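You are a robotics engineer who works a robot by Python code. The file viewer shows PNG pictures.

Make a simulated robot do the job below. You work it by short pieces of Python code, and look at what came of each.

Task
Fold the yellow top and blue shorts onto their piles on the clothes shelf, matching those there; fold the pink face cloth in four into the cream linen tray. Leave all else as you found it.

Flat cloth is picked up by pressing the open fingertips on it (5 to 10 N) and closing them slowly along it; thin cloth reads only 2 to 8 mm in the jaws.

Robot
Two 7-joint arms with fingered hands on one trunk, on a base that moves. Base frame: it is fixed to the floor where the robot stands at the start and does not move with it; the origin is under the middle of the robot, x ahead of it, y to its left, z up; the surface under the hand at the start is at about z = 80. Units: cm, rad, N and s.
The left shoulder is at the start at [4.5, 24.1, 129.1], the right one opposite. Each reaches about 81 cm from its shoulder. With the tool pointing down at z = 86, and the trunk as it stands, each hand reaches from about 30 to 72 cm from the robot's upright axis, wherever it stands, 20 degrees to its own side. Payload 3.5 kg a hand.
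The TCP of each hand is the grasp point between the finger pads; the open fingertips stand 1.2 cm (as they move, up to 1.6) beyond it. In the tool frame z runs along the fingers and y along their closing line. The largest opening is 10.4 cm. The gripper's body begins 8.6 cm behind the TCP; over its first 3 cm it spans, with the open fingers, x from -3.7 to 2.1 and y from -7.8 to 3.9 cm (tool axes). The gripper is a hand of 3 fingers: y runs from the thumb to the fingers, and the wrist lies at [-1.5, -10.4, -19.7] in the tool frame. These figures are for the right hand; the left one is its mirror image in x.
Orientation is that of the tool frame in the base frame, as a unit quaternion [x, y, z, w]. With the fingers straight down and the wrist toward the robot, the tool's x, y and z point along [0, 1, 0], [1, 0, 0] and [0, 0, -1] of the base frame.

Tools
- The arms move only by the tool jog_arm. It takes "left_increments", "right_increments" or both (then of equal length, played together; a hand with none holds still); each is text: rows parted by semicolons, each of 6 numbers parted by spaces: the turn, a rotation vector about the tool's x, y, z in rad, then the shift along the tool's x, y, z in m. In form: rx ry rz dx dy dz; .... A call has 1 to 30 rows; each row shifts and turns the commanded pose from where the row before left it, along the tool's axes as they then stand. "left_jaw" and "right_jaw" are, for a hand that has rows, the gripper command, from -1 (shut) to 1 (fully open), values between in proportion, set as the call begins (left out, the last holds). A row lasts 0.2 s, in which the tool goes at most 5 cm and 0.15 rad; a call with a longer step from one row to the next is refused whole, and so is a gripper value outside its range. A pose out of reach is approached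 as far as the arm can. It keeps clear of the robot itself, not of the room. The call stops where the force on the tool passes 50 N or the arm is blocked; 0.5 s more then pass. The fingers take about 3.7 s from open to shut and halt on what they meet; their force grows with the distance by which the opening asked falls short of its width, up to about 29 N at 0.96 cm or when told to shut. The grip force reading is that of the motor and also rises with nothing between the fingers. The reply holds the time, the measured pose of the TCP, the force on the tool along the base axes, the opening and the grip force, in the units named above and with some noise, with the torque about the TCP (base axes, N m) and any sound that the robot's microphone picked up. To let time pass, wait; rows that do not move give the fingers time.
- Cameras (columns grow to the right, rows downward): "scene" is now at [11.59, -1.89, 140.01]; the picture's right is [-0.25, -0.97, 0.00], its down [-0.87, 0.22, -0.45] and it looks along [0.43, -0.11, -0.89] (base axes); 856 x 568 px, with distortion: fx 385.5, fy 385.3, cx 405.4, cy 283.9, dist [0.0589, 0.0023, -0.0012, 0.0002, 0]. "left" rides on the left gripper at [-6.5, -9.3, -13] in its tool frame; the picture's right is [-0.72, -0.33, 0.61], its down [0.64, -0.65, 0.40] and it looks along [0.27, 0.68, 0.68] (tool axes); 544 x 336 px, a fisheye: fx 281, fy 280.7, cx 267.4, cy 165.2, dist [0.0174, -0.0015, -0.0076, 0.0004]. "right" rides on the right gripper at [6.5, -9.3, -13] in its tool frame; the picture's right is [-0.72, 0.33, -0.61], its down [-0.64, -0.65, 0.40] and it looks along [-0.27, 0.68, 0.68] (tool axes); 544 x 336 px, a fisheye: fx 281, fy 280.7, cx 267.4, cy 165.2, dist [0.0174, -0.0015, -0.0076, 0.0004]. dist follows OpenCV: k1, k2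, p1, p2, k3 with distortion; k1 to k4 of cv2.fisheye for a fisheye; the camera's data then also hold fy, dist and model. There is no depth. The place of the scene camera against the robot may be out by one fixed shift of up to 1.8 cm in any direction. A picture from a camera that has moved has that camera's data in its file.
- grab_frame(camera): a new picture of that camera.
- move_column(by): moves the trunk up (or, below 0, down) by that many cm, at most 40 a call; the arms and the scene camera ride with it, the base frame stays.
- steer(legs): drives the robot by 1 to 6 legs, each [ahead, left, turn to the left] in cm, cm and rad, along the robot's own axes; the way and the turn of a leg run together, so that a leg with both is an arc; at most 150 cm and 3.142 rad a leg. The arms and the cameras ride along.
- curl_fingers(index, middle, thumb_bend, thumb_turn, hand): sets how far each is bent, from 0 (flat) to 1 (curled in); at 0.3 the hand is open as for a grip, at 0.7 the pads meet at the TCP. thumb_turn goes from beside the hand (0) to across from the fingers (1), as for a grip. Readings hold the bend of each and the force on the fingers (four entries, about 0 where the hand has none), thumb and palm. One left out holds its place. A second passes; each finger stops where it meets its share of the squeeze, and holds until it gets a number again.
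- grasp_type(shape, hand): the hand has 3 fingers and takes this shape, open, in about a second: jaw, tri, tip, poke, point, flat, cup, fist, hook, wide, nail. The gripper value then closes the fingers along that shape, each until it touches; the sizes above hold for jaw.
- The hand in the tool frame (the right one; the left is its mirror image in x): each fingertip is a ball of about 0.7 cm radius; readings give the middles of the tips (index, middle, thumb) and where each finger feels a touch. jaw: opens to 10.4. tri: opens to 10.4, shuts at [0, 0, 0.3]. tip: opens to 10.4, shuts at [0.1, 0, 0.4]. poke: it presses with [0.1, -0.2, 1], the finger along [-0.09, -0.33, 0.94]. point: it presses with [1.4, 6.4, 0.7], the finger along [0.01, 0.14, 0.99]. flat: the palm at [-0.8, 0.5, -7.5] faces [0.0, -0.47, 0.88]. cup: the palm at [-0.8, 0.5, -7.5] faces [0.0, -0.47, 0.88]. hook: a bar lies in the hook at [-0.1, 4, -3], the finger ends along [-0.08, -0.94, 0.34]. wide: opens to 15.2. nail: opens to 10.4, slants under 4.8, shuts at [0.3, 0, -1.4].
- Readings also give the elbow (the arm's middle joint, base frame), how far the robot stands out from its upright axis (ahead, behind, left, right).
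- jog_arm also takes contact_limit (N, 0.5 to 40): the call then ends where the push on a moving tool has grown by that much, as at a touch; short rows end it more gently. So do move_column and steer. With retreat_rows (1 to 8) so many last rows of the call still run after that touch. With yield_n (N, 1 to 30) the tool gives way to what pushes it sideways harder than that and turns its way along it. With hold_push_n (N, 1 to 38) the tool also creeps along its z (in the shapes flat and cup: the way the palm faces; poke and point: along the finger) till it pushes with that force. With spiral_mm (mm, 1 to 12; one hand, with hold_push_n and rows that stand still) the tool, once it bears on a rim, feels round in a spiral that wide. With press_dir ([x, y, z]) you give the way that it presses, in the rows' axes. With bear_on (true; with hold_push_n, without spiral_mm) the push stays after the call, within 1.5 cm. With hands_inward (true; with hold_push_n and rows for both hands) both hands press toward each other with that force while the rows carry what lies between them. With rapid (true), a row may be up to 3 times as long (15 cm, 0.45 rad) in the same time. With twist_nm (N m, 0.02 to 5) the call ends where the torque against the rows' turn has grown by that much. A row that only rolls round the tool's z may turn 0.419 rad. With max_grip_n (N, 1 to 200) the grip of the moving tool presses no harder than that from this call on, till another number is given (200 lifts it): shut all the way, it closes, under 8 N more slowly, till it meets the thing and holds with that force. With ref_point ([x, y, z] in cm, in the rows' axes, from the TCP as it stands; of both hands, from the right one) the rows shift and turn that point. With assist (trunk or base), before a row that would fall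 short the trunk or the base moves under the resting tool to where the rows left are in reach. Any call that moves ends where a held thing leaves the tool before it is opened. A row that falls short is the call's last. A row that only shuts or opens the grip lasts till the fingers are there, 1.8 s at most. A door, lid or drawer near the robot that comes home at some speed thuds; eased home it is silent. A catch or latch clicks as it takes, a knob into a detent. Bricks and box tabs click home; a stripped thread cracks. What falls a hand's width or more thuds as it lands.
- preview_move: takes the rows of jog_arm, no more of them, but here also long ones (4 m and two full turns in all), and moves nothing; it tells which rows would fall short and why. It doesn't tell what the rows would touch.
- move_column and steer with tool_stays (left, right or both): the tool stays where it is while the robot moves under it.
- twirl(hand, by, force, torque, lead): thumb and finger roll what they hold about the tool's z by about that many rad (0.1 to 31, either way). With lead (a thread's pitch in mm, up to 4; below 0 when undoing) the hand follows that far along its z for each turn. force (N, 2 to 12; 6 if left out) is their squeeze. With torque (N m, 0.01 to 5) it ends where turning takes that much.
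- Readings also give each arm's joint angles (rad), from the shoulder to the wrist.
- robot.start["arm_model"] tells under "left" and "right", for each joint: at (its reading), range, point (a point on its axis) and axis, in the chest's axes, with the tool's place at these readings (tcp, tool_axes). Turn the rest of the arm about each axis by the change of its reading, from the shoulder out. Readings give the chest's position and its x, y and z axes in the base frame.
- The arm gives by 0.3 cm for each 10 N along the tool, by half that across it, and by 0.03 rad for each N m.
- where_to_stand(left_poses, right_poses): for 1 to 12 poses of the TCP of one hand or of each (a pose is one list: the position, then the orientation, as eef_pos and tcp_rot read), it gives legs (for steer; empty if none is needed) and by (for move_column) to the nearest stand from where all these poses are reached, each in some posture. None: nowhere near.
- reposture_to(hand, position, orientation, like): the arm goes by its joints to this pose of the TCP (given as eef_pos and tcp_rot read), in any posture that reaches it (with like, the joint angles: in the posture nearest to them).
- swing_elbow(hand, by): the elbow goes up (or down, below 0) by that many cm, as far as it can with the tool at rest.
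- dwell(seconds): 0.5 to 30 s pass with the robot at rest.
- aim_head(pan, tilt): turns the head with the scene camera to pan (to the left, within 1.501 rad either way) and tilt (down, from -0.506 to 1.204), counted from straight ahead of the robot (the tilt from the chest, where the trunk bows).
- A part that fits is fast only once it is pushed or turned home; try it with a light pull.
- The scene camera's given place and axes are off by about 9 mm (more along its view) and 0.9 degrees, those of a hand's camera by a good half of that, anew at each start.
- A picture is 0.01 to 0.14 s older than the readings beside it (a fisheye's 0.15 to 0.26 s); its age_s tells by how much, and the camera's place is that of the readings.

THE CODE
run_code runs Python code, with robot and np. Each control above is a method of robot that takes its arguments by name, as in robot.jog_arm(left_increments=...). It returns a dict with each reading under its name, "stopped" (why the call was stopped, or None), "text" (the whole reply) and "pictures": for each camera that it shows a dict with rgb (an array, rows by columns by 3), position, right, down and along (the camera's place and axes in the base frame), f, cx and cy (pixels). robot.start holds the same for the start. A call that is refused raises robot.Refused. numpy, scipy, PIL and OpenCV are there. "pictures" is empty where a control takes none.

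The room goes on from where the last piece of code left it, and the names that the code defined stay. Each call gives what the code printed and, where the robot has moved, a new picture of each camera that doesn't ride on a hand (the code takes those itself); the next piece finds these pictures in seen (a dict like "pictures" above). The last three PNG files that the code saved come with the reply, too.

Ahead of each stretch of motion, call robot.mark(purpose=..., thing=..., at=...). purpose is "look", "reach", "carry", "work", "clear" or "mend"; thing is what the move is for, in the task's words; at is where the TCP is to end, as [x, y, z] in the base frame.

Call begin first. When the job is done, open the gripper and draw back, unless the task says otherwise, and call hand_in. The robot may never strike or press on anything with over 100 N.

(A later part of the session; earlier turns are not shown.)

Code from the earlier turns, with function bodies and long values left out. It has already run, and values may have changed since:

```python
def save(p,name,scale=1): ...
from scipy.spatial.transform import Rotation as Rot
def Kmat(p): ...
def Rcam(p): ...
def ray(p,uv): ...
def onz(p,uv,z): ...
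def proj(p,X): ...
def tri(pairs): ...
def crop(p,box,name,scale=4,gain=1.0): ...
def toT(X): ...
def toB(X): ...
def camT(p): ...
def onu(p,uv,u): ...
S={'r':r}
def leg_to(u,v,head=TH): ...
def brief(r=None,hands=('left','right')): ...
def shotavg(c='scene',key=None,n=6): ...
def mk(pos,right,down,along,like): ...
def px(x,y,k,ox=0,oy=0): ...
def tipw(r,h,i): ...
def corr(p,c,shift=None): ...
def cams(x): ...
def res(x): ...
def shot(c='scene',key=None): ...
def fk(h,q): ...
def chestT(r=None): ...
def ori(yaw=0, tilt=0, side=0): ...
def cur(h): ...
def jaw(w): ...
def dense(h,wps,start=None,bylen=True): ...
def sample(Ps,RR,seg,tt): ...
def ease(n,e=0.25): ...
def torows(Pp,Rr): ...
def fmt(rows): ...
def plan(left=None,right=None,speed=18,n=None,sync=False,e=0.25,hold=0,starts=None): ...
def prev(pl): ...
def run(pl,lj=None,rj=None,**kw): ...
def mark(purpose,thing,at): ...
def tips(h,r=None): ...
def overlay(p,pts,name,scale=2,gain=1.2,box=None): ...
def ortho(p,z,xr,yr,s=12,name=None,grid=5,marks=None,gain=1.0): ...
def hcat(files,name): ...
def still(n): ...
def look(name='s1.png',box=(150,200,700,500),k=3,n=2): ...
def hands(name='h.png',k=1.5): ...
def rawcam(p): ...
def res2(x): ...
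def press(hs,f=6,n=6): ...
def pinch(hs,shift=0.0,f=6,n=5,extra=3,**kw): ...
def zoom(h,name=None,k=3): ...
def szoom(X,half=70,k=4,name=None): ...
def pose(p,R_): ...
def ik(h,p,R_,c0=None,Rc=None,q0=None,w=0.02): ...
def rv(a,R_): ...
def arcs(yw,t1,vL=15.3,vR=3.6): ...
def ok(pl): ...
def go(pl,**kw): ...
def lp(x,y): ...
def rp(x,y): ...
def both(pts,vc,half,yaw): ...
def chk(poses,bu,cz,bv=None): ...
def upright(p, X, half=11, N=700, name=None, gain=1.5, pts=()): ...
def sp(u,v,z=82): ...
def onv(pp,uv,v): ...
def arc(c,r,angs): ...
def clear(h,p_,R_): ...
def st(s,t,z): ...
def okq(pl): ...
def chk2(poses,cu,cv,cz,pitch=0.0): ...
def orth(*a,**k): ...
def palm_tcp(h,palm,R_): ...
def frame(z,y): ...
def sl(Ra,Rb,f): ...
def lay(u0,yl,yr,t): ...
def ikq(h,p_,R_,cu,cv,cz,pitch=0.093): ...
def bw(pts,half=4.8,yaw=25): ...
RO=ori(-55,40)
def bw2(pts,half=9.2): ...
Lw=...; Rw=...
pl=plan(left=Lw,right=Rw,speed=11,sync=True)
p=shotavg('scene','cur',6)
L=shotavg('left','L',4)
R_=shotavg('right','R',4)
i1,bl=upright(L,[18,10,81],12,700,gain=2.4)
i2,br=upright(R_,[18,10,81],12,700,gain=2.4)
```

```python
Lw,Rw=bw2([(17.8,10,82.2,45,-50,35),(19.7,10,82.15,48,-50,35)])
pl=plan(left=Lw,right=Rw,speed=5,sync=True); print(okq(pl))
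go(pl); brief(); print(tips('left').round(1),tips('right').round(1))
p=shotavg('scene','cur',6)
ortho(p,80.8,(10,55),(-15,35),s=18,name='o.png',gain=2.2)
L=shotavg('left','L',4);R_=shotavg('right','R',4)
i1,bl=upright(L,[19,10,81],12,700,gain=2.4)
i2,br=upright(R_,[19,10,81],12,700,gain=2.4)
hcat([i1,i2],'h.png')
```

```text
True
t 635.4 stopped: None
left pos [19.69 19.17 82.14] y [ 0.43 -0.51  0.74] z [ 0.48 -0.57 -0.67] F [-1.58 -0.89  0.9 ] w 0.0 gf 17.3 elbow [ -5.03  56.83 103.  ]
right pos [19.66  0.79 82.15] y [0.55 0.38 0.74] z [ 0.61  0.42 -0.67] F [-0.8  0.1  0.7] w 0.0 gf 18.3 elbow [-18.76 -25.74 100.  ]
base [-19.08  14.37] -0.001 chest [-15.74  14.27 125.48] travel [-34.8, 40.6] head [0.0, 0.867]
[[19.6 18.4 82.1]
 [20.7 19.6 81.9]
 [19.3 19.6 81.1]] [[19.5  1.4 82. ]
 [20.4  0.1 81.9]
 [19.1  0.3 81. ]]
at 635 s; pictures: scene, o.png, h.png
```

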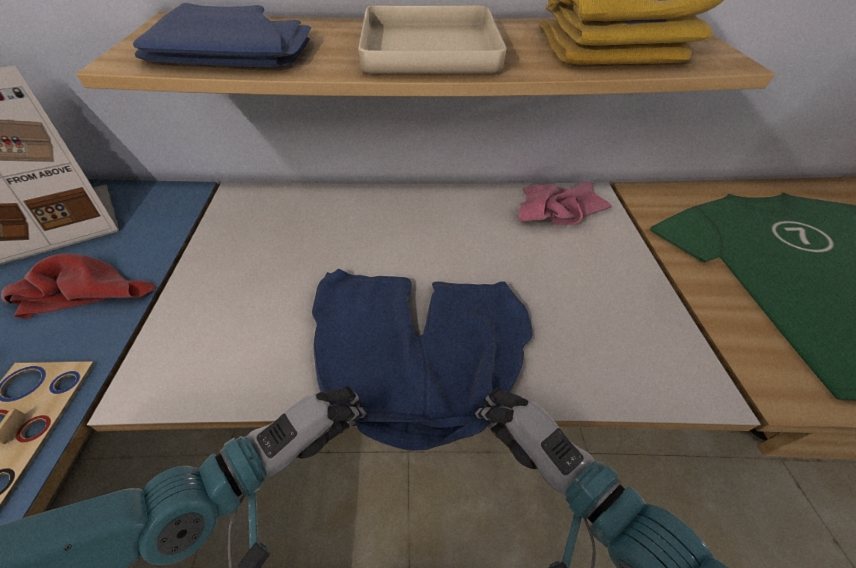

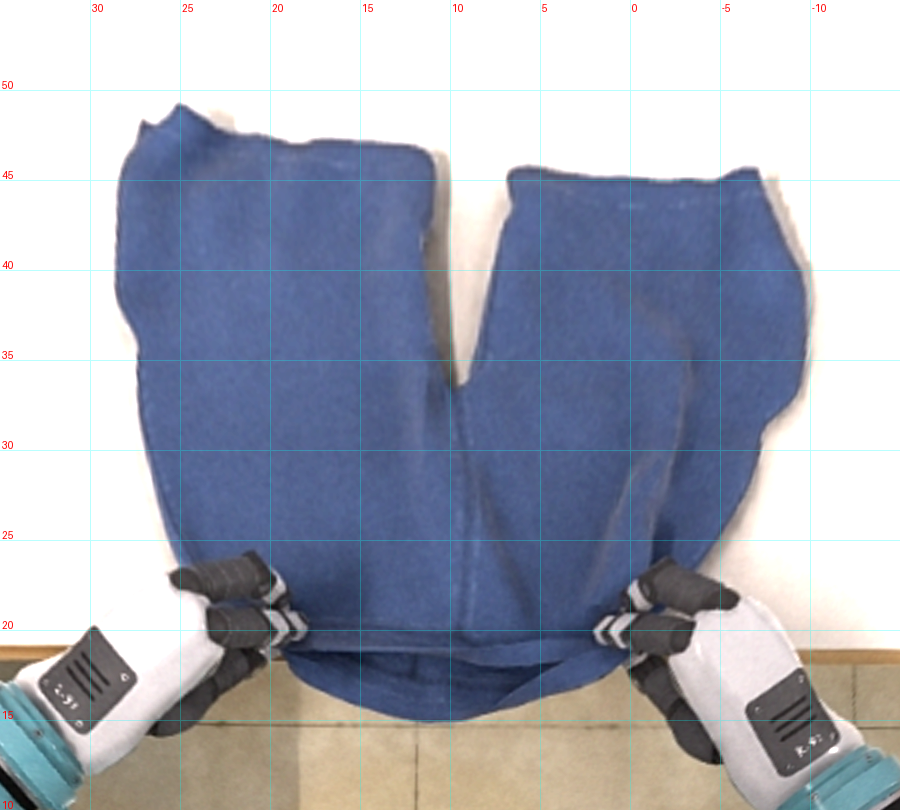

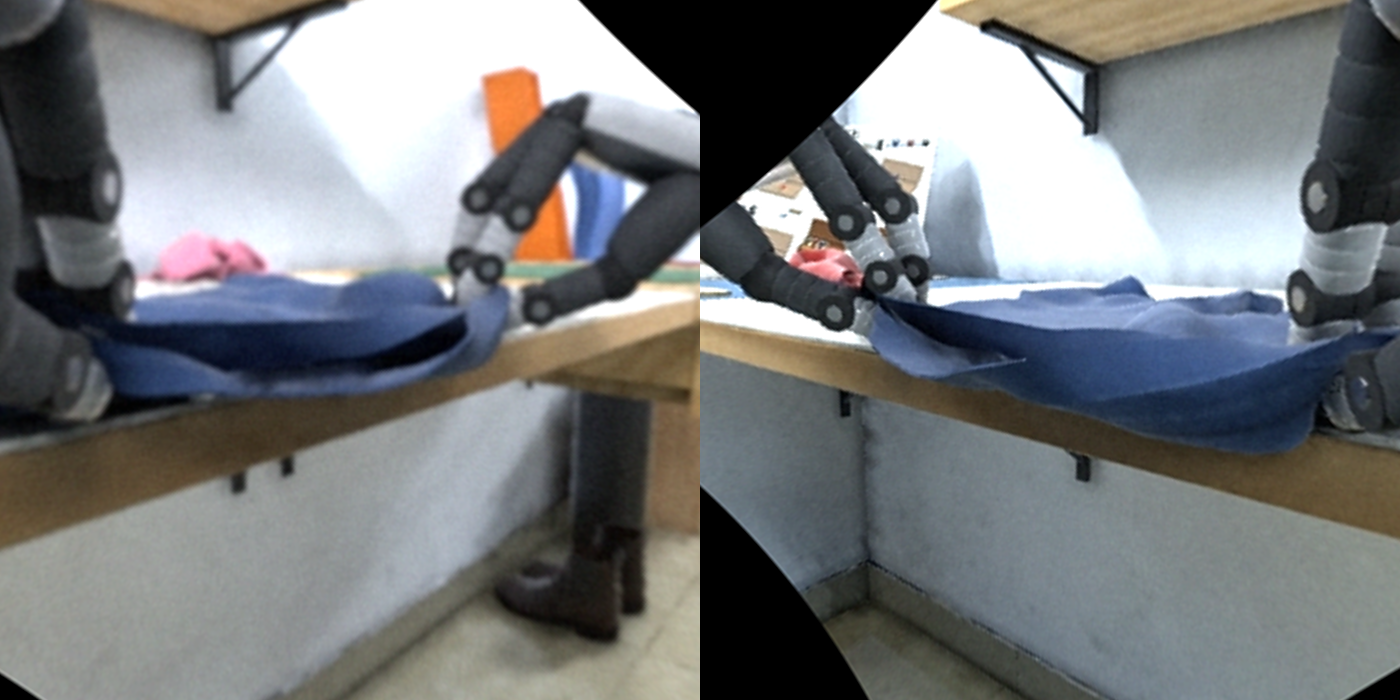

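```python
mark('reach','blue shorts',[44,27.3,81.5])
pl=plan(right=[([19.2,0.5,82.3],ori(35,48)),([17.2,-1.3,82.3],ori(35,48)),([15,-3.5,82.6],ori(37,46)),([17,-4,88],ori(42,32)),([28,3,91],ori(52,12))],speed=12,e=0.35)
print(okq(pl))
go(pl,rj=jaw(3.2)); brief(); print(np.round(S['r']['right_joint angles'],2))
for bu,bv in [(-14,18.5),(-13,19)]:
    for h,p_,R_ in [('right',[44,27.3,81.3],ori(55,4)),('right',[45,9,97],ori(60,8)),('right',[45,-8,83],ori(60,15)),('left',[19,9,91],ori(-70,15)),('left',[18.7,0.5,83],ori(-80,-10,0))]:
        print('  ',h,p_,*ikq(h,p_,R_,bu+3.3,bv,125.4))
p=shotavg('scene','cur',6)
ortho(p,80.8,(10,55),(-15,35),s=18,name='o.png',gain=2.2)
```

```text
True
t 639.1 stopped: None
left pos [19.67 19.17 82.14] y [ 0.43 -0.51  0.74] z [ 0.48 -0.57 -0.67] F [-1.02  0.11  1.2 ] w 0.0 gf 17.9 elbow [ -5.03  56.83 103.  ]
right pos [28.    2.99 91.05] y [0.6  0.77 0.22] z [ 0.14  0.17 -0.98] F [-1.78 -1.19 -1.  ] w 3.2 gf 0.0 elbow [  1.4  -30.02 108.6 ]
base [-19.08  14.37] -0.001 chest [-15.75  14.25 125.48] travel [-34.8, 40.6] head [0.0, 0.867]
[ 0.77  0.81 -1.02  1.91  0.96 -0.74  0.01]
   right [44, 27.3, 81.3] [ 0.98 -0.29 -0.56  0.44  0.71 -0.73 -0.69] 0.0 [ 15.   5. 109.]
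   right [45, 9, 97] [ 0.95  0.33 -0.6   1.31  1.11 -1.24 -0.57] 0.0 [ 15. -14. 108.]
   right [45, -8, 83] [ 0.81  0.36 -0.13  0.7   1.27 -1.23 -1.47] 0.0 [ 12. -16. 106.]
   left [19, 9, 91] [ 0.57  0.3  -1.11  2.04  0.55 -1.03  0.07] 0.0 [  6.  49. 100.]
   left [18.7, 0.5, 83] [ 0.67 -0.23 -1.16  1.32  0.53 -1.29 -0.19] 0.0 [  8.  33. 102.]
   right [44, 27.3, 81.3] [ 0.91 -0.21 -0.68  0.64  0.72 -0.78 -0.56] 0.0 [ 15.   3. 107.]
   right [45, 9, 97] [ 0.93  0.37 -0.61  1.37  1.12 -1.23 -0.55] 0.0 [ 15. -14. 108.]
   right [45, -8, 83] [ 0.76  0.39 -0.14  0.79  1.3  -1.23 -1.44] 0.0 [ 12. -16. 105.]
   left [19, 9, 91] [ 0.55  0.29 -1.12  2.06  0.51 -1.05  0.09] 0.0 [ 7. 49. 99.]
   left [18.7, 0.5, 83] [ 0.66 -0.24 -1.17  1.33  0.51 -1.3  -0.17] 0.0 [  9.  33. 102.]
at 639 s; pictures: scene, o.png
```

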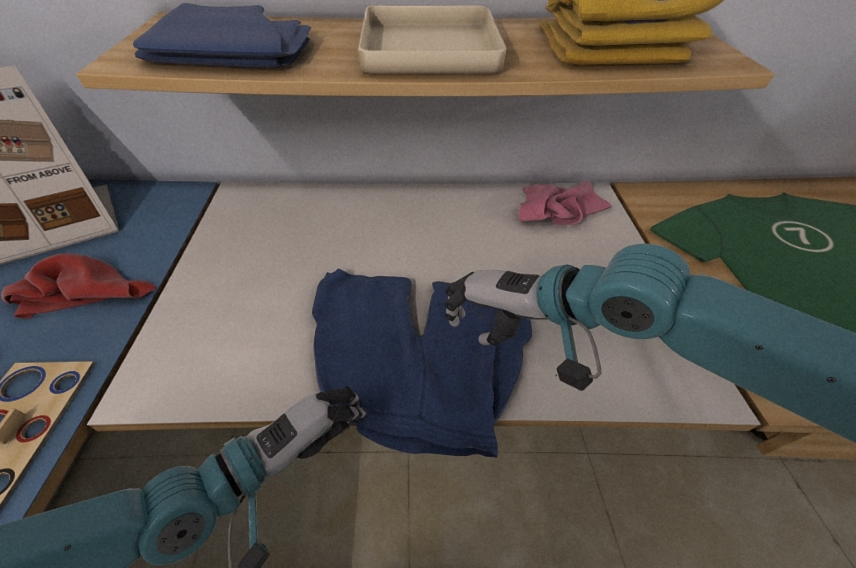

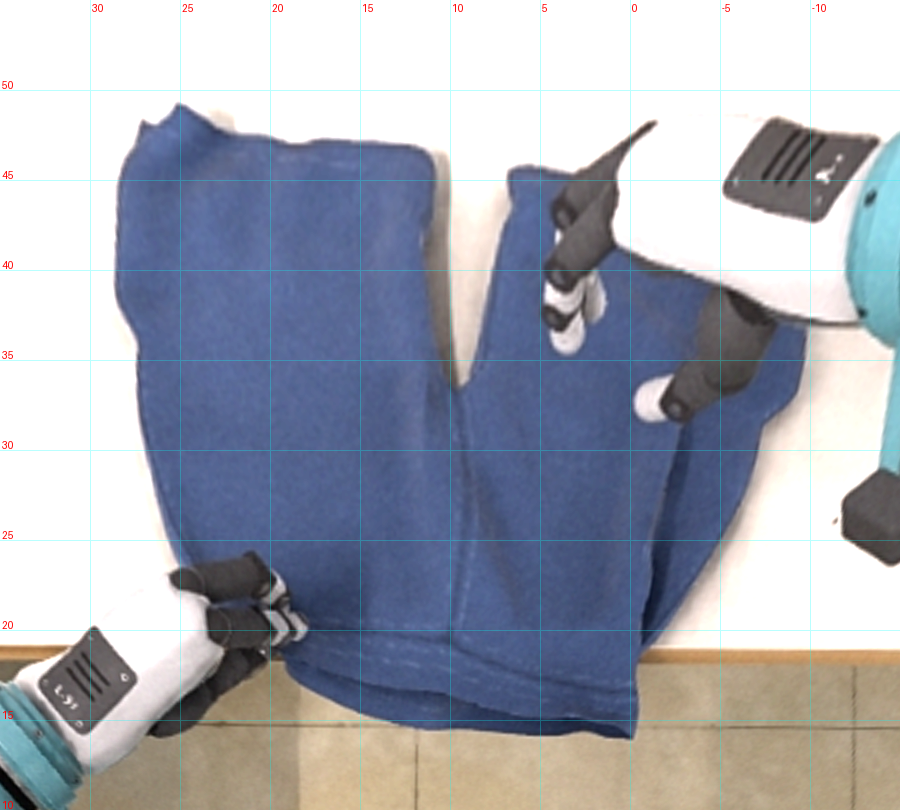

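```python
L=shotavg('left','L',8);R_=shotavg('right','R',8)
i1,bl=upright(L,[17,2,80.5],9,800,gain=2.6)
i2,br=upright(R_,[19,2,80.5],10,800,gain=2.6)
hcat([i1,i2],'h.png'); print(np.round(L['position'],1),np.round(R_['position'],1))
overlay(p,[],'o.png',6,2.4,(400,330,550,470))
```

```text
[ 4.4 27.  84.2] [ 15.9  -1.9 101.4]
at 639 s; pictures: h.png, o.png
```

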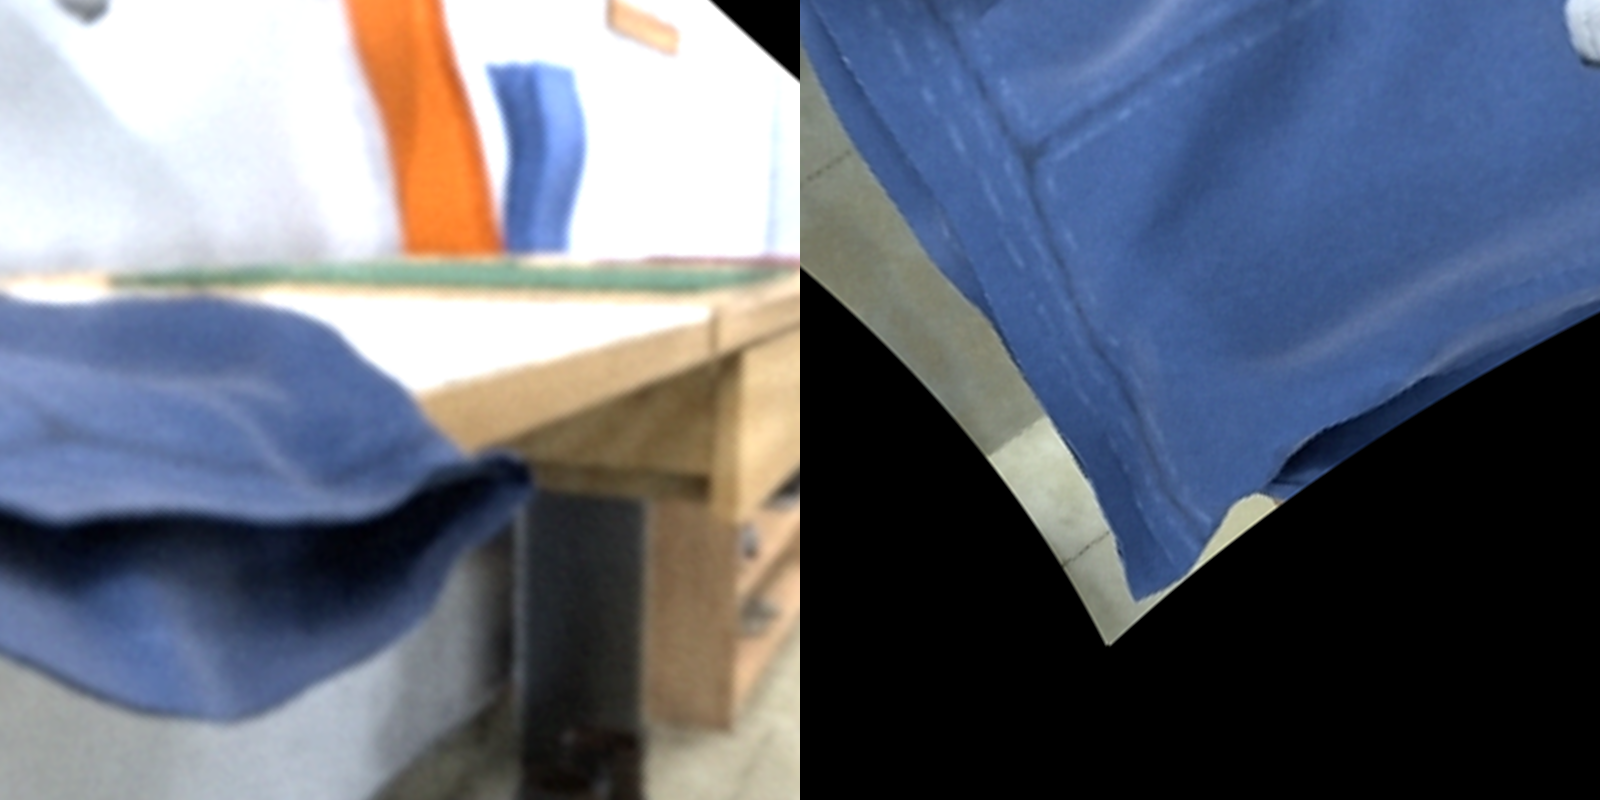

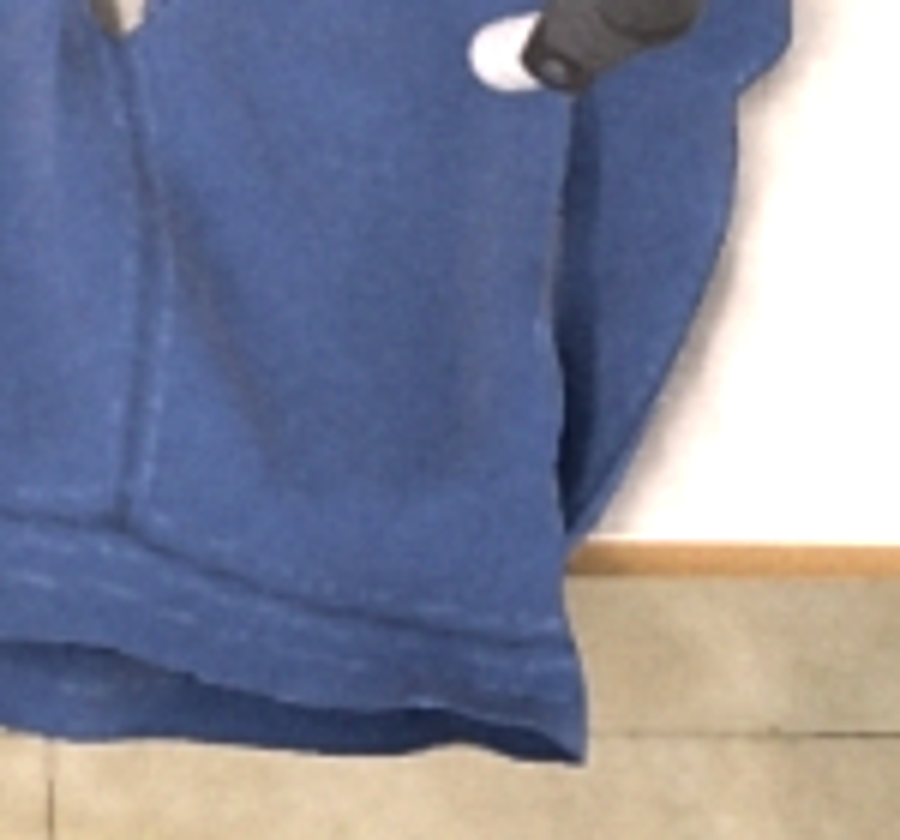

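```python
mark('work','blue shorts',[43,-1,81.5])
RA=ori(55,3)
go(plan(right=[([37,0.5,86],ori(55,6)),([39.5,-0.5,82.0],RA)],speed=13)); 
press(['right'],5,6); brief(hands=('right',))
z=cur('right')[0][2]
pl=plan(right=[([42.7,-1.3,z],RA)],left=[([20.5,19.2,82.15],cur('left')[1])],n=6)
go(pl); brief()
go(plan(right=[([42.7,-0.5,86],RA),([42,8,89],RA)],speed=14))
p=shotavg('scene','cur',6)
ortho(p,80.8,(10,55),(-15,35),s=18,name='o.png',gain=2.2)
L=shotavg('left','L',4); upright(L,[17,8,80.5],11,800,gain=2.6,name='h.png')
```

```text
t 642.9 stopped: None
right pos [39.5  -0.47 81.5 ] y [0.57 0.82 0.05] z [ 0.03  0.04 -1.  ] F [-2.87 -1.43  5.3 ] w 2.89 gf 0.0 elbow [  8.99 -19.98 108.1 ]
base [-19.09  14.38] -0.001 chest [-15.82  14.28 125.48] travel [-34.8, 40.6] head [0.0, 0.867]
t 644.8 stopped: None
left pos [20.54 19.25 82.15] y [ 0.43 -0.51  0.74] z [ 0.48 -0.57 -0.67] F [-1.13 -0.91  0.3 ] w 0.0 gf 18.0 elbow [ -4.41  56.65 103.  ]
right pos [42.71 -1.25 81.46] y [0.57 0.82 0.05] z [ 0.03  0.04 -1.  ] F [-3.8  -0.52  5.1 ] w 3.0 gf 0.0 elbow [ 11.31 -15.96 109.5 ]
base [-19.08  14.37] -0.001 chest [-15.81  14.29 125.48] travel [-34.8, 40.6] head [0.0, 0.867]
at 647 s; pictures: scene, o.png, h.png
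```

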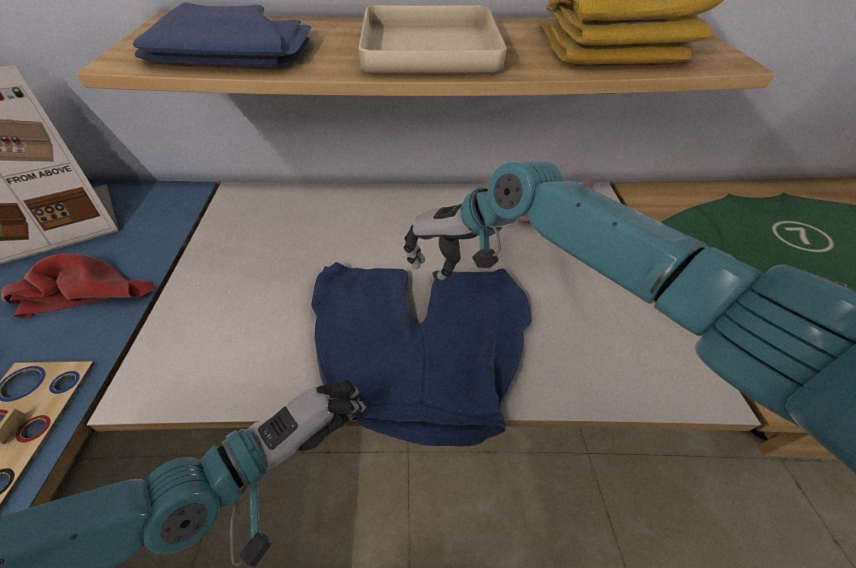

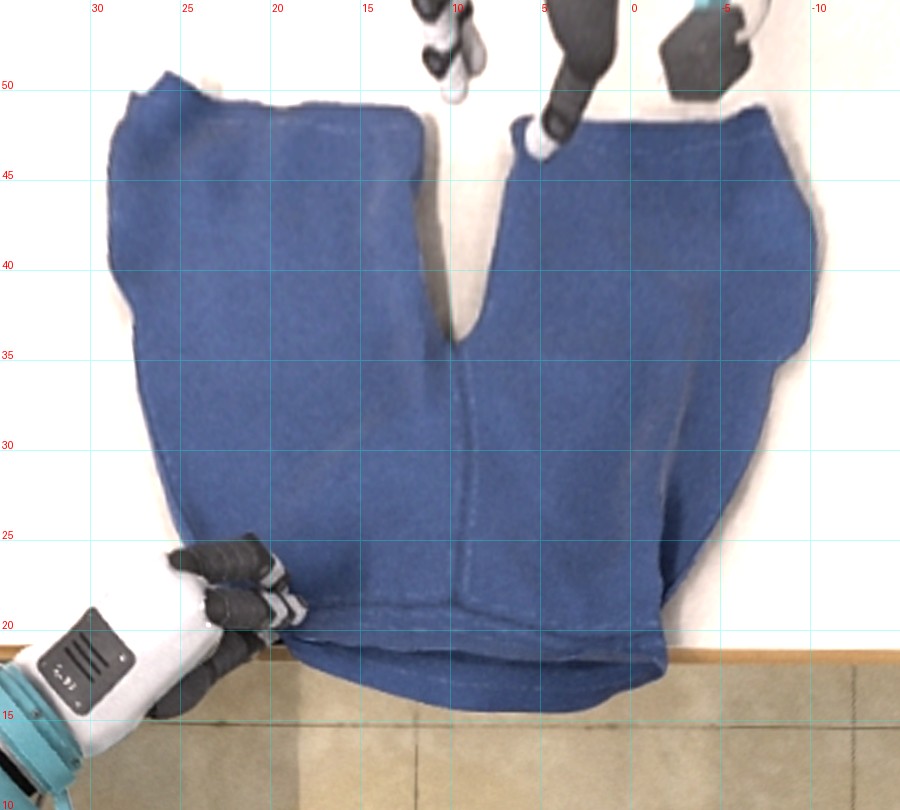

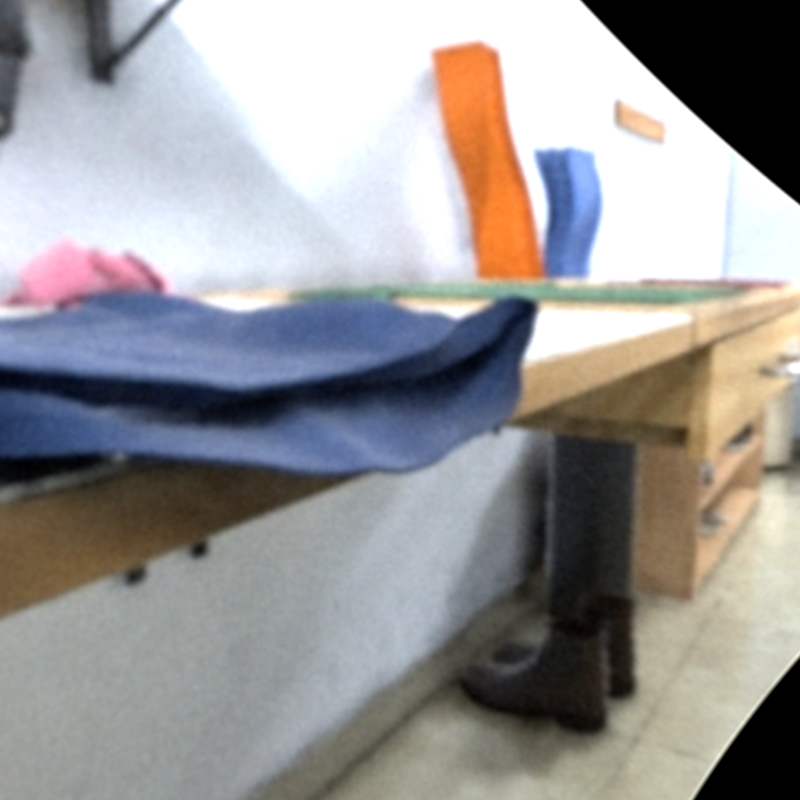

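```python
mark('reach','blue shorts',[45,27.8,81.5])
S['r']=robot.steer(legs=[leg_to(-12.5,19.5)],tool_stays='left'); brief()
RH=ori(55,4)
pl=plan(right=[([45.5,25,87.5],RH),([45.0,27.9,83.8],RH)],speed=14); print(okq(pl))
print(okq(plan(right=[([45.5,25,87.5],RH),([45.0,27.9,81.1],RH)],speed=14)))
go(pl); brief()
tr=tips('right'); print(tr.round(2)); b=tr.copy(); b[:,2]=80.6
R_=shotavg('right','R',4); upright(R_,[45,27,81],8,700,gain=2.2,pts=list(b),name='h.png')
```

```text
t 649.1 stopped: None
left pos [20.54 19.17 82.06] y [ 0.43 -0.51  0.74] z [ 0.48 -0.57 -0.67] F [-0.97  0.24  0.1 ] w 0.0 gf 18.4 elbow [ -2.66  59.46 100.  ]
right pos [48.48 13.03 88.69] y [0.57 0.82 0.06] z [ 0.03  0.05 -1.  ] F [-1.22 -0.19 -2.3 ] w 3.08 gf 0.0 elbow [ 18.93 -10.89 111.2 ]
base [-12.44  19.16] -0.003 chest [ -9.16  19.34 125.43] travel [-34.8, 40.6] head [0.0, 0.867]
True
True
t 651.2 stopped: None
left pos [20.52 19.18 82.06] y [ 0.43 -0.51  0.74] z [ 0.48 -0.57 -0.67] F [-0.84  0.95  0.3 ] w 0.0 gf 18.1 elbow [ -2.7   59.55 100.  ]
right pos [44.95 27.93 83.85] y [0.57 0.82 0.07] z [ 0.04  0.06 -1.  ] F [-0.95 -1.6  -2.4 ] w 3.08 gf 0.1 elbow [ 18.66   0.29 110.3 ]
base [-12.43  19.16] -0.003 chest [ -9.18  19.32 125.4 ] travel [-34.8, 40.6] head [0.0, 0.867]
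[[45.8  30.12 83.66]
 [47.15 29.21 83.66]
 [43.59 26.06 83.4 ]]
at 651 s; pictures: scene, h.png
```

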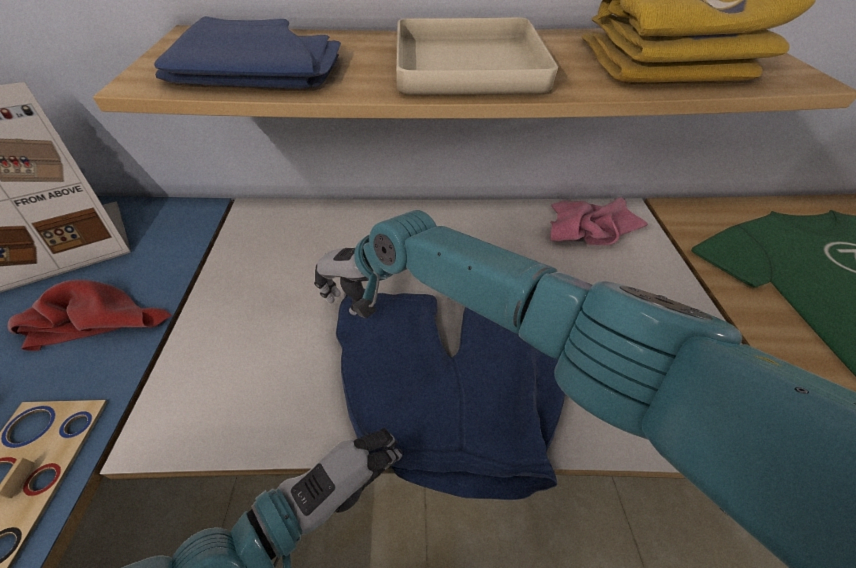

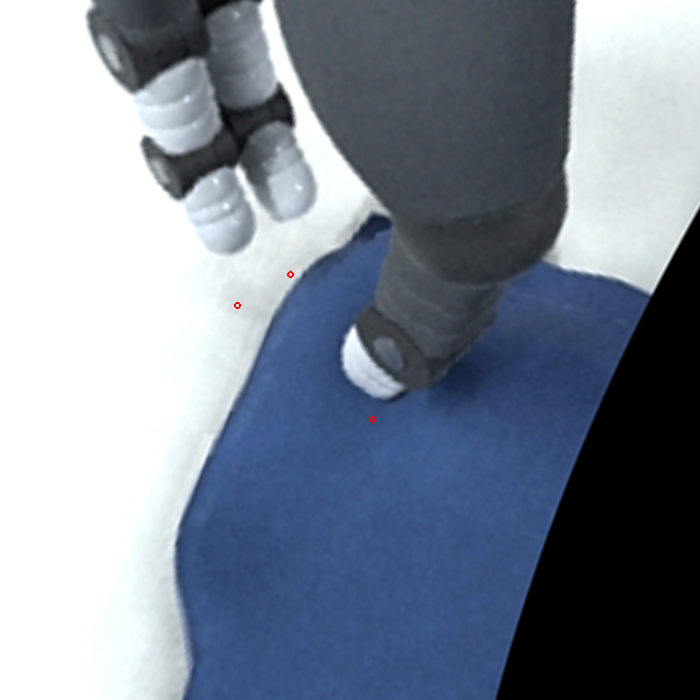

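```python
go(plan(right=[[45.1,27.9,81.65]],n=4)); press(['right'],6,7); print(tips('right').round(2))
pinch(['right'],shift=0.0,f=6,n=5,extra=4,max_grip_n=15); brief(hands=('right',))
mark('work','blue shorts',[45.5,-7.5,83])
def Rx(a): return Rot.from_euler('x',a,degrees=True).as_matrix()
R0=cur('left')[1]
pl=plan(right=[([45.1,27.6,83.5],RH),([45.2,25.5,86.5],RH)],left=[([20.4,19.0,83.2],R0),([20.1,18.2,85],Rx(8)@R0)],speed=9,sync=True)
go(pl); brief()
hands('h.png')
Lw=[([19.6,15.3,88],Rx(20)@R0),([19.2,10.5,89.3],Rx(33)@R0),([18.9,5.3,87.7],Rx(45)@R0),([18.7,2.2,84.8],Rx(55)@R0)]
Rw=[([45.3,19.5,91.5],ori(57,6)),([45.4,10,94],ori(59,9)),([45.4,-0.5,90.5],ori(60,13)),([45.4,-6,85],ori(60,16))]
pl=plan(left=Lw,right=Rw,speed=12,sync=True); print(okq(pl))
```

```text
[[46.08 30.1  81.22]
 [47.43 29.19 81.23]
 [43.92 26.01 81.06]]
t 656.4 stopped: None
right pos [45.24 27.95 81.42] y [0.57 0.82 0.07] z [ 0.04  0.06 -1.  ] F [-2.   -3.23  6.7 ] w 0.0 gf 15.4 elbow [ 18.25   3.05 110.7 ]
base [-12.43  19.16] -0.003 chest [ -9.28  19.3  125.42] travel [-34.8, 40.6] head [0.0, 0.867]
t 657.9 stopped: None
left pos [20.22 18.2  84.96] y [ 0.43 -0.61  0.66] z [ 0.48 -0.47 -0.74] F [-0.11 -0.26 -0.3 ] w 0.0 gf 17.9 elbow [ -3.37  59.59 100.  ]
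right pos [45.1  25.43 86.11] y [0.57 0.82 0.07] z [ 0.04  0.06 -1.  ] F [-1.29 -0.55 -2.1 ] w 0.0 gf 14.5 elbow [ 19.93  -3.73 111.8 ]
base [-12.43  19.16] -0.003 chest [ -9.2   19.34 125.5 ] travel [-34.8, 40.6] head [0.0, 0.867]
left hand would fall short: row 9, 10, 11, 12, 13, 14, 15, 16, 17, 18, 19, 20 (row 9: the arm would meet the r
at 658 s; pictures: scene, h.png
```

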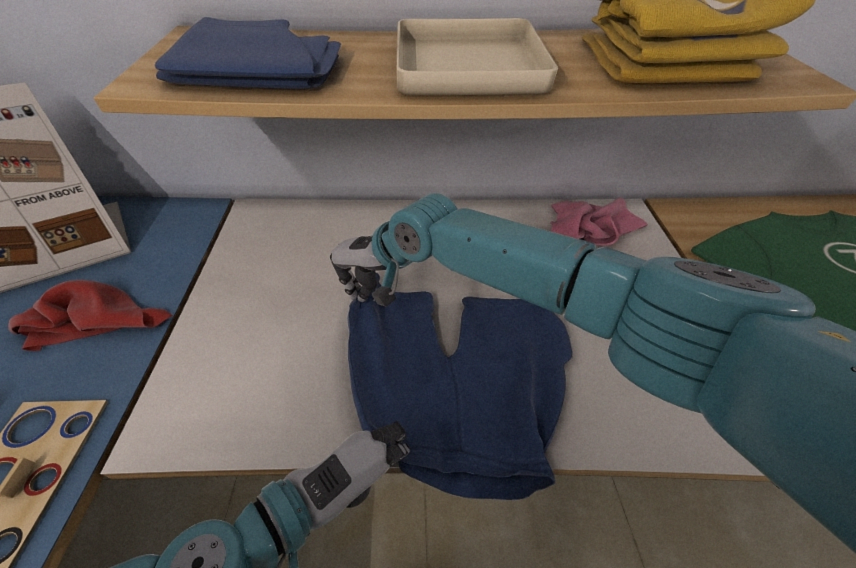

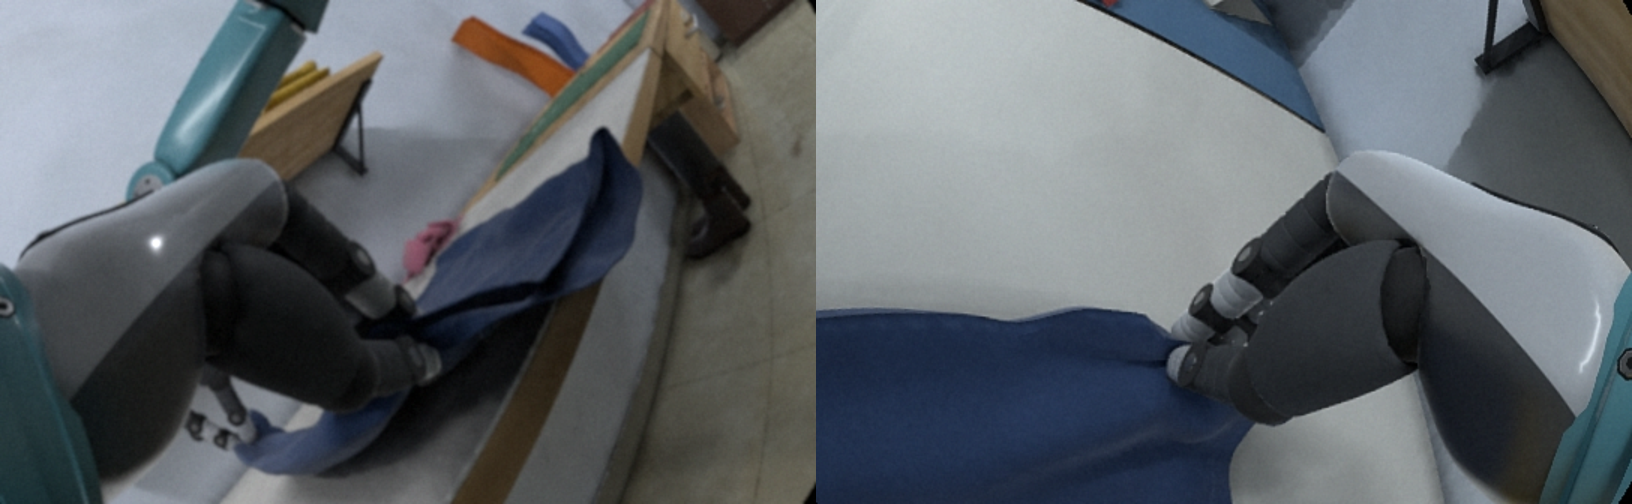

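```python
Rw=[([45.3,19.5,91.5],ori(57,6)),([45.4,10,94],ori(59,9)),([45.4,-0.5,90.5],ori(60,13)),([45.4,-6,85],ori(60,16))]
best=None
for ye,te,se in [(-75,-8,15),(-80,-8,8),(-85,-5,5),(-90,0,0)]:
    Re=ori(ye,te,se); Rs=cur('left')[1]
    Lw=[([19.6,15.3,88],sl(Rs,Re,.3)),([19.2,10.5,89.3],sl(Rs,Re,.58)),([18.9,5.3,87.7],sl(Rs,Re,.82)),([18.7,2.2,84.8],Re)]
    pl=plan(left=Lw,right=Rw,speed=12,sync=True); r_=okq(pl); print(ye,te,se,r_)
    if r_ is True: best=pl; break
if best:
    go(best); brief()
    p=shotavg('scene','cur',6)
    ortho(p,81,(10,55),(-15,30),s=18,name='o.png',gain=2.2)
    L=shotavg('left','L',4); upright(L,[18,4,82],11,800,gain=2.6,name='h.png')
```

```text
-75 -8 15 left hand would fall short: row 8, 9, 10, 11, 12, 13, 14, 15, 16, 17, 18, 19, 20 (row 8: joint 5 at its end (1
-80 -8 8 left hand would fall short: row 8, 9, 10, 11, 12, 13, 14, 15, 16, 17, 18, 19 (row 8: joint 5 at its end (1 is 
-85 -5 5 left hand would fall short: row 10, 11, 12, 13, 14, 15, 19 (row 10: joint 3, 5 at its end (1 is at the shoulde
-90 0 0 True
t 662.5 stopped: None
left pos [18.97  2.28 84.89] y [-0.   -1.    0.01] z [-0.   -0.01 -1.  ] F [ 5.92 -2.71 -0.6 ] w 0.0 gf 17.9 elbow [ 19.82  29.66 126.9 ]
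right pos [45.26 -6.01 84.87] y [0.48 0.83 0.28] z [ 0.14  0.24 -0.96] F [-4.63  1.19 -1.1 ] w 0.0 gf 15.3 elbow [ 12.24 -21.75 109.5 ]
base [-12.43  19.16] -0.003 chest [ -9.19  19.32 125.47] travel [-34.8, 40.6] head [0.0, 0.867]
at 662 s; pictures: scene, o.png, h.png
```

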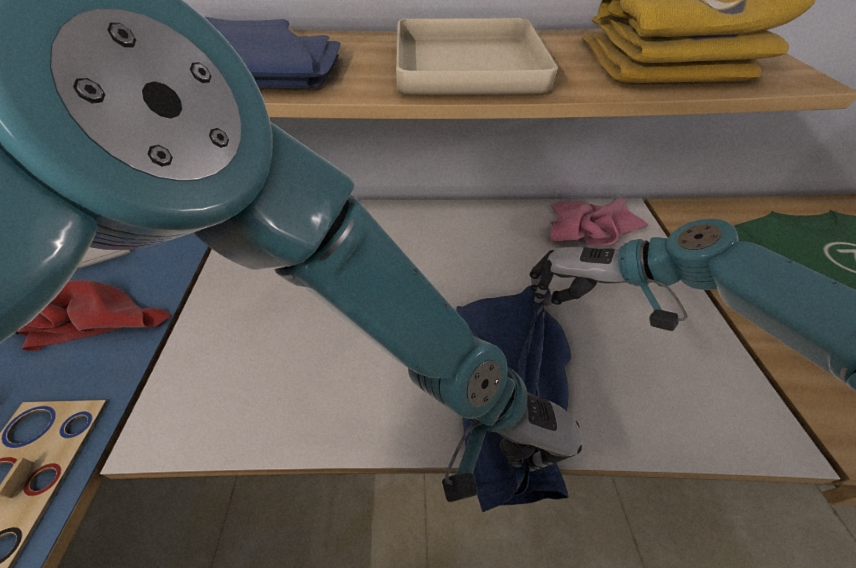

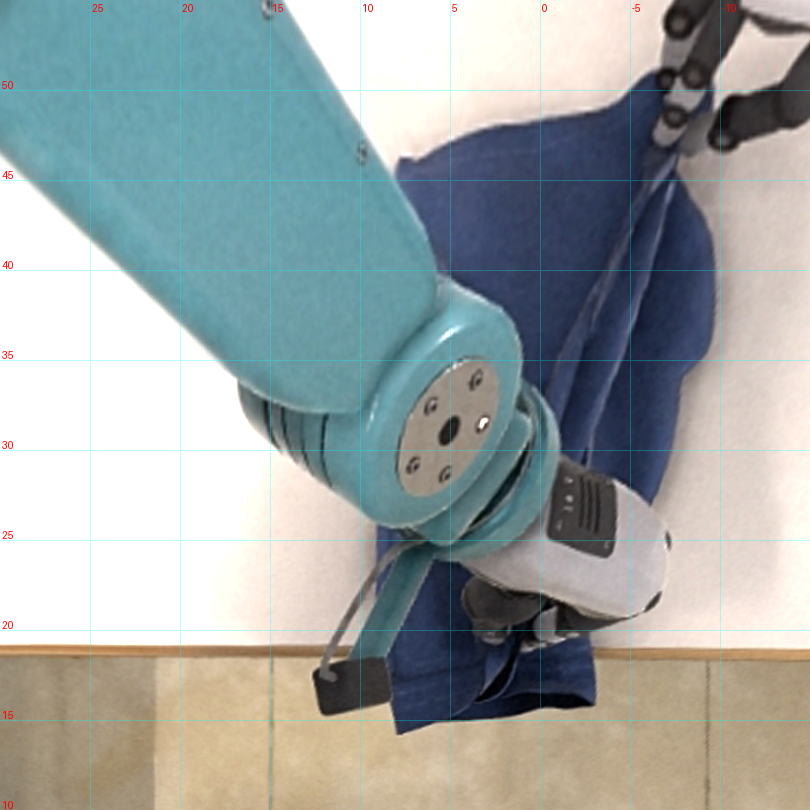

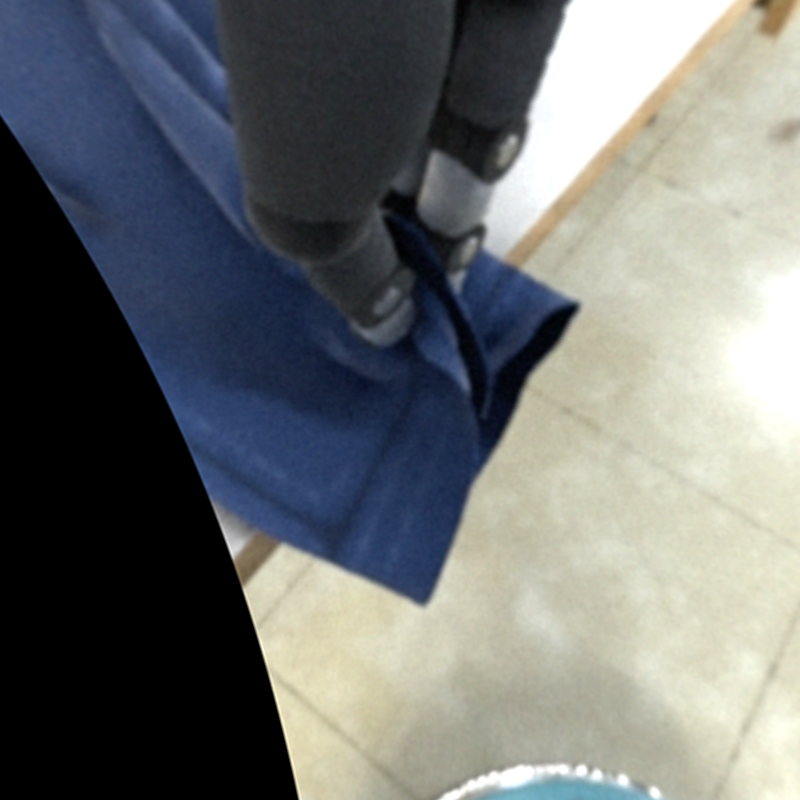

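```python
print(np.round(S['r']['left_joint angles'],2))
Re=cur('left')[1]
pl=plan(left=[([18.2,0.9,82.8],Re)],right=[([45.2,-7.2,83.0],ori(60,16))],n=5); print(okq(pl))
go(pl); brief()
mark('clear','blue shorts',[17,-3,88])
pl=plan(left=[([18.0,0.3,82.6],Re),([17.6,-3.2,82.5],Re),([17.3,-4,87.5],Re)],n=11,e=0.3); print(okq(pl))
go(pl,lj=jaw(2.6)); brief()
p=shotavg('scene','cur',6)
L=shotavg('left','L',4); i1,bl=upright(L,[18,2,81],10,800,gain=2.6)
hcat([orth(p,81,(10,50),(-15,25),s=20,gain=2.2),i1],'o.png')
```

```text
[ 1.81 -0.42 -2.51  1.51  2.82  0.08 -0.83]
left hand would fall short: row 1, 3 (row 1: joint 2, 5 at its end (1 is at the shoulder); short by 0.5 cm and
left hand would fall short: row 1, 3 (row 1: joint 2, 5 at its end (1 is at the shoulder); short by 0.5 cm and 0.017 rad; another posture of the arm reaches the last pose; with assist the robot looks for a place from which the rows are in reach)
left fingertips at the last pose, as now bent (base frame): [[16.1, -6.3, 82.3], [17.6, -6.6, 82.3], [17.1, -5.1, 82.3]]
right fingertips at the last pose, as now bent (base frame): [[38.9, -23.7, 82.7], [39.8, -24.9, 82.7], [38.3, -25.0, 82.4]]
Traceback (most recent call last):
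  File "code212", line 4, in <module>
    go(pl); brief()
    ~~^^^^
  File "code43", line 9, in go
    if not ok(pl): raise RuntimeError('short')
                   ^^^^^^^^^^^^^^^^^^^^^^^^^^^
RuntimeError: short
at 662 s; pictures: scene
```

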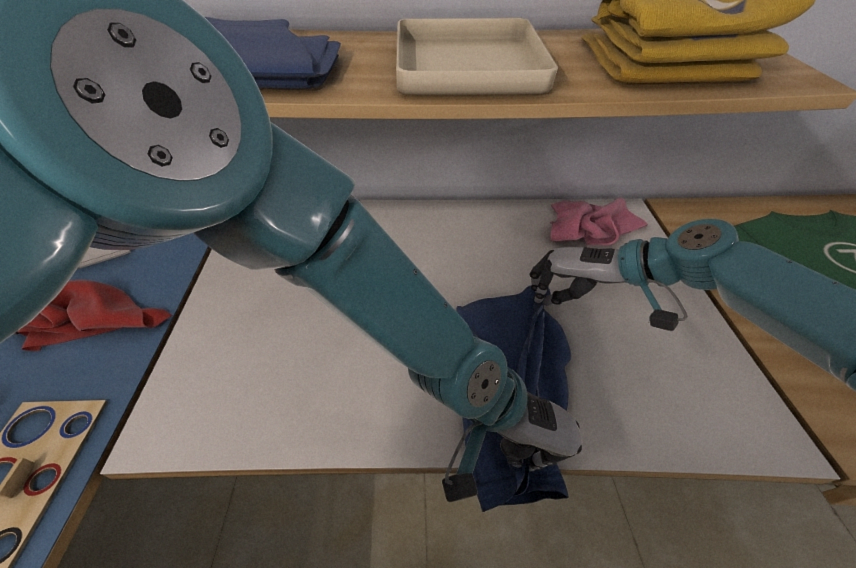

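```python
mark('work','blue shorts',[18.2,0.9,82.8])
S['r']=robot.steer(legs=[leg_to(-16.5,4.5)],tool_stays='both'); brief()
print(np.round(S['r']['left_joint angles'],2),np.round(S['r']['right_joint angles'],2))
Re=cur('left')[1]
pl=plan(left=[([18.2,0.9,82.8],Re)],right=[([45.2,-7.2,83.0],ori(60,16))],n=5); print(okq(pl))
pl=plan(left=[([18.2,0.9,82.8],Re),([17.6,-3.2,82.5],Re),([17.3,-4,87.5],Re)],n=11,e=0.3); print(okq(pl))
```

```text
t 662.9 stopped: None
left pos [18.97  2.29 84.89] y [-0.   -1.    0.01] z [-0.   -0.01 -1.  ] F [ 6.33 -2.64 -0.6 ] w 0.0 gf 18.3 elbow [ 19.82  29.66 126.9 ]
right pos [45.26 -6.01 84.86] y [0.48 0.83 0.28] z [ 0.14  0.24 -0.96] F [-4.74  0.93 -1.8 ] w 0.0 gf 15.3 elbow [ 12.24 -21.75 109.5 ]
base [-12.43  19.16] -0.003 chest [ -9.19  19.32 125.47] travel [-34.9, 40.5] head [0.0, 0.867]
[ 1.81 -0.42 -2.51  1.51  2.82  0.08 -0.83] [ 0.92  0.68 -0.98  0.94  2.02 -0.88 -1.38]
left hand would fall short: row 3 (row 3: joint 2, 5 at its end (1 is at the shoulder); short by 0.8 cm and 0.
left hand would fall short: row 3, 4, 5, 6 (row 3: joint 2, 5 at its end (1 is at the shoulder); short by 1.2
at 663 s; pictures: scene
```

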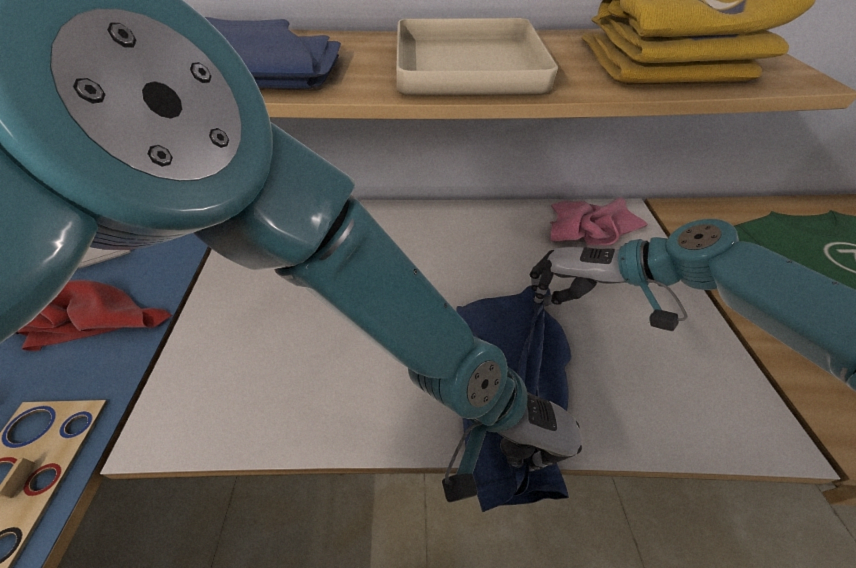

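```python
print(S['r']['text'][:500])
Re=cur('left')[1]
for o_ in [(-90,0,0),(-90,10,0),(-90,20,0),(-100,10,0),(-100,0,0),(-90,0,-10),(-90,10,-10),(-90,-10,-10),(-80,10,0),(-90,10,10),(-105,10,-10)]:
    Rn=ori(*o_)
    pl=plan(left=[([18.2,0.9,82.8],sl(Re,Rn,.6)),([17.6,-3.2,82.5],Rn),([17.3,-4,87.5],Rn)],n=14,e=0.3); print(o_,okq(pl))
```

```text
t: 662.9
left_eef_pos: [18.36, -5.28, 84.89]
left_tcp_rot: [0.98, -0.2, -0.003, 0.003]
left_contact_force: [4.8, -4.9, -0.6]
left_wrist_torque: [0.21, 0.15, -0.19]
left_grip_width: 0.0
left_finger_force: 18.3
left_shape: jaw
left_bend: [0.7, 0.71, 0.68, 1.0]
left_finger forces: [0.1, 0.0, 0.0, 0.0, 0.0, 0.1]
left_fingertips: [[-0.56, 0.32, 0.44], [0.99, 0.02, 0.39], [-0.07, -1.18, 0.39]]
left_joint angles: [1.81, -0.415, -2.51, 1.511, 2.824, 0.077, -0.833]
left_elbow: [29.8, 19.6, 126.9]
right_e
(-90, 0, 0) left hand would fall short: row 3, 5, 6, 7, 9 (row 3: joint 2, 5 at its end (1 is at the shoulder); short by 1
(-90, 10, 0) True
(-90, 20, 0) True
(-100, 10, 0) True
(-100, 0, 0) left hand would fall short: row 5 (row 5: joint 2, 5 at its end (1 is at the shoulder); short by 1.1 cm and 0.
(-90, 0, -10) True
(-90, 10, -10) True
(-90, -10, -10) left hand would fall short: row 3, 4, 5, 6 (row 3: joint 2, 5 at its end (1 is at the shoulder); short by 0.7 
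(-80, 10, 0) left hand would fall short: row 7, 9, 12 (row 7: joint 2, 5 at its end (1 is at the shoulder); short by 1.8 cm
(-90, 10, 10) left hand would fall short: row 6, 7, 9, 13 (row 6: joint 2, 3, 5 at its end (1 is at the shoulder); short by 
(-105, 10, -10) True
at 663 s; pictures: scene
```

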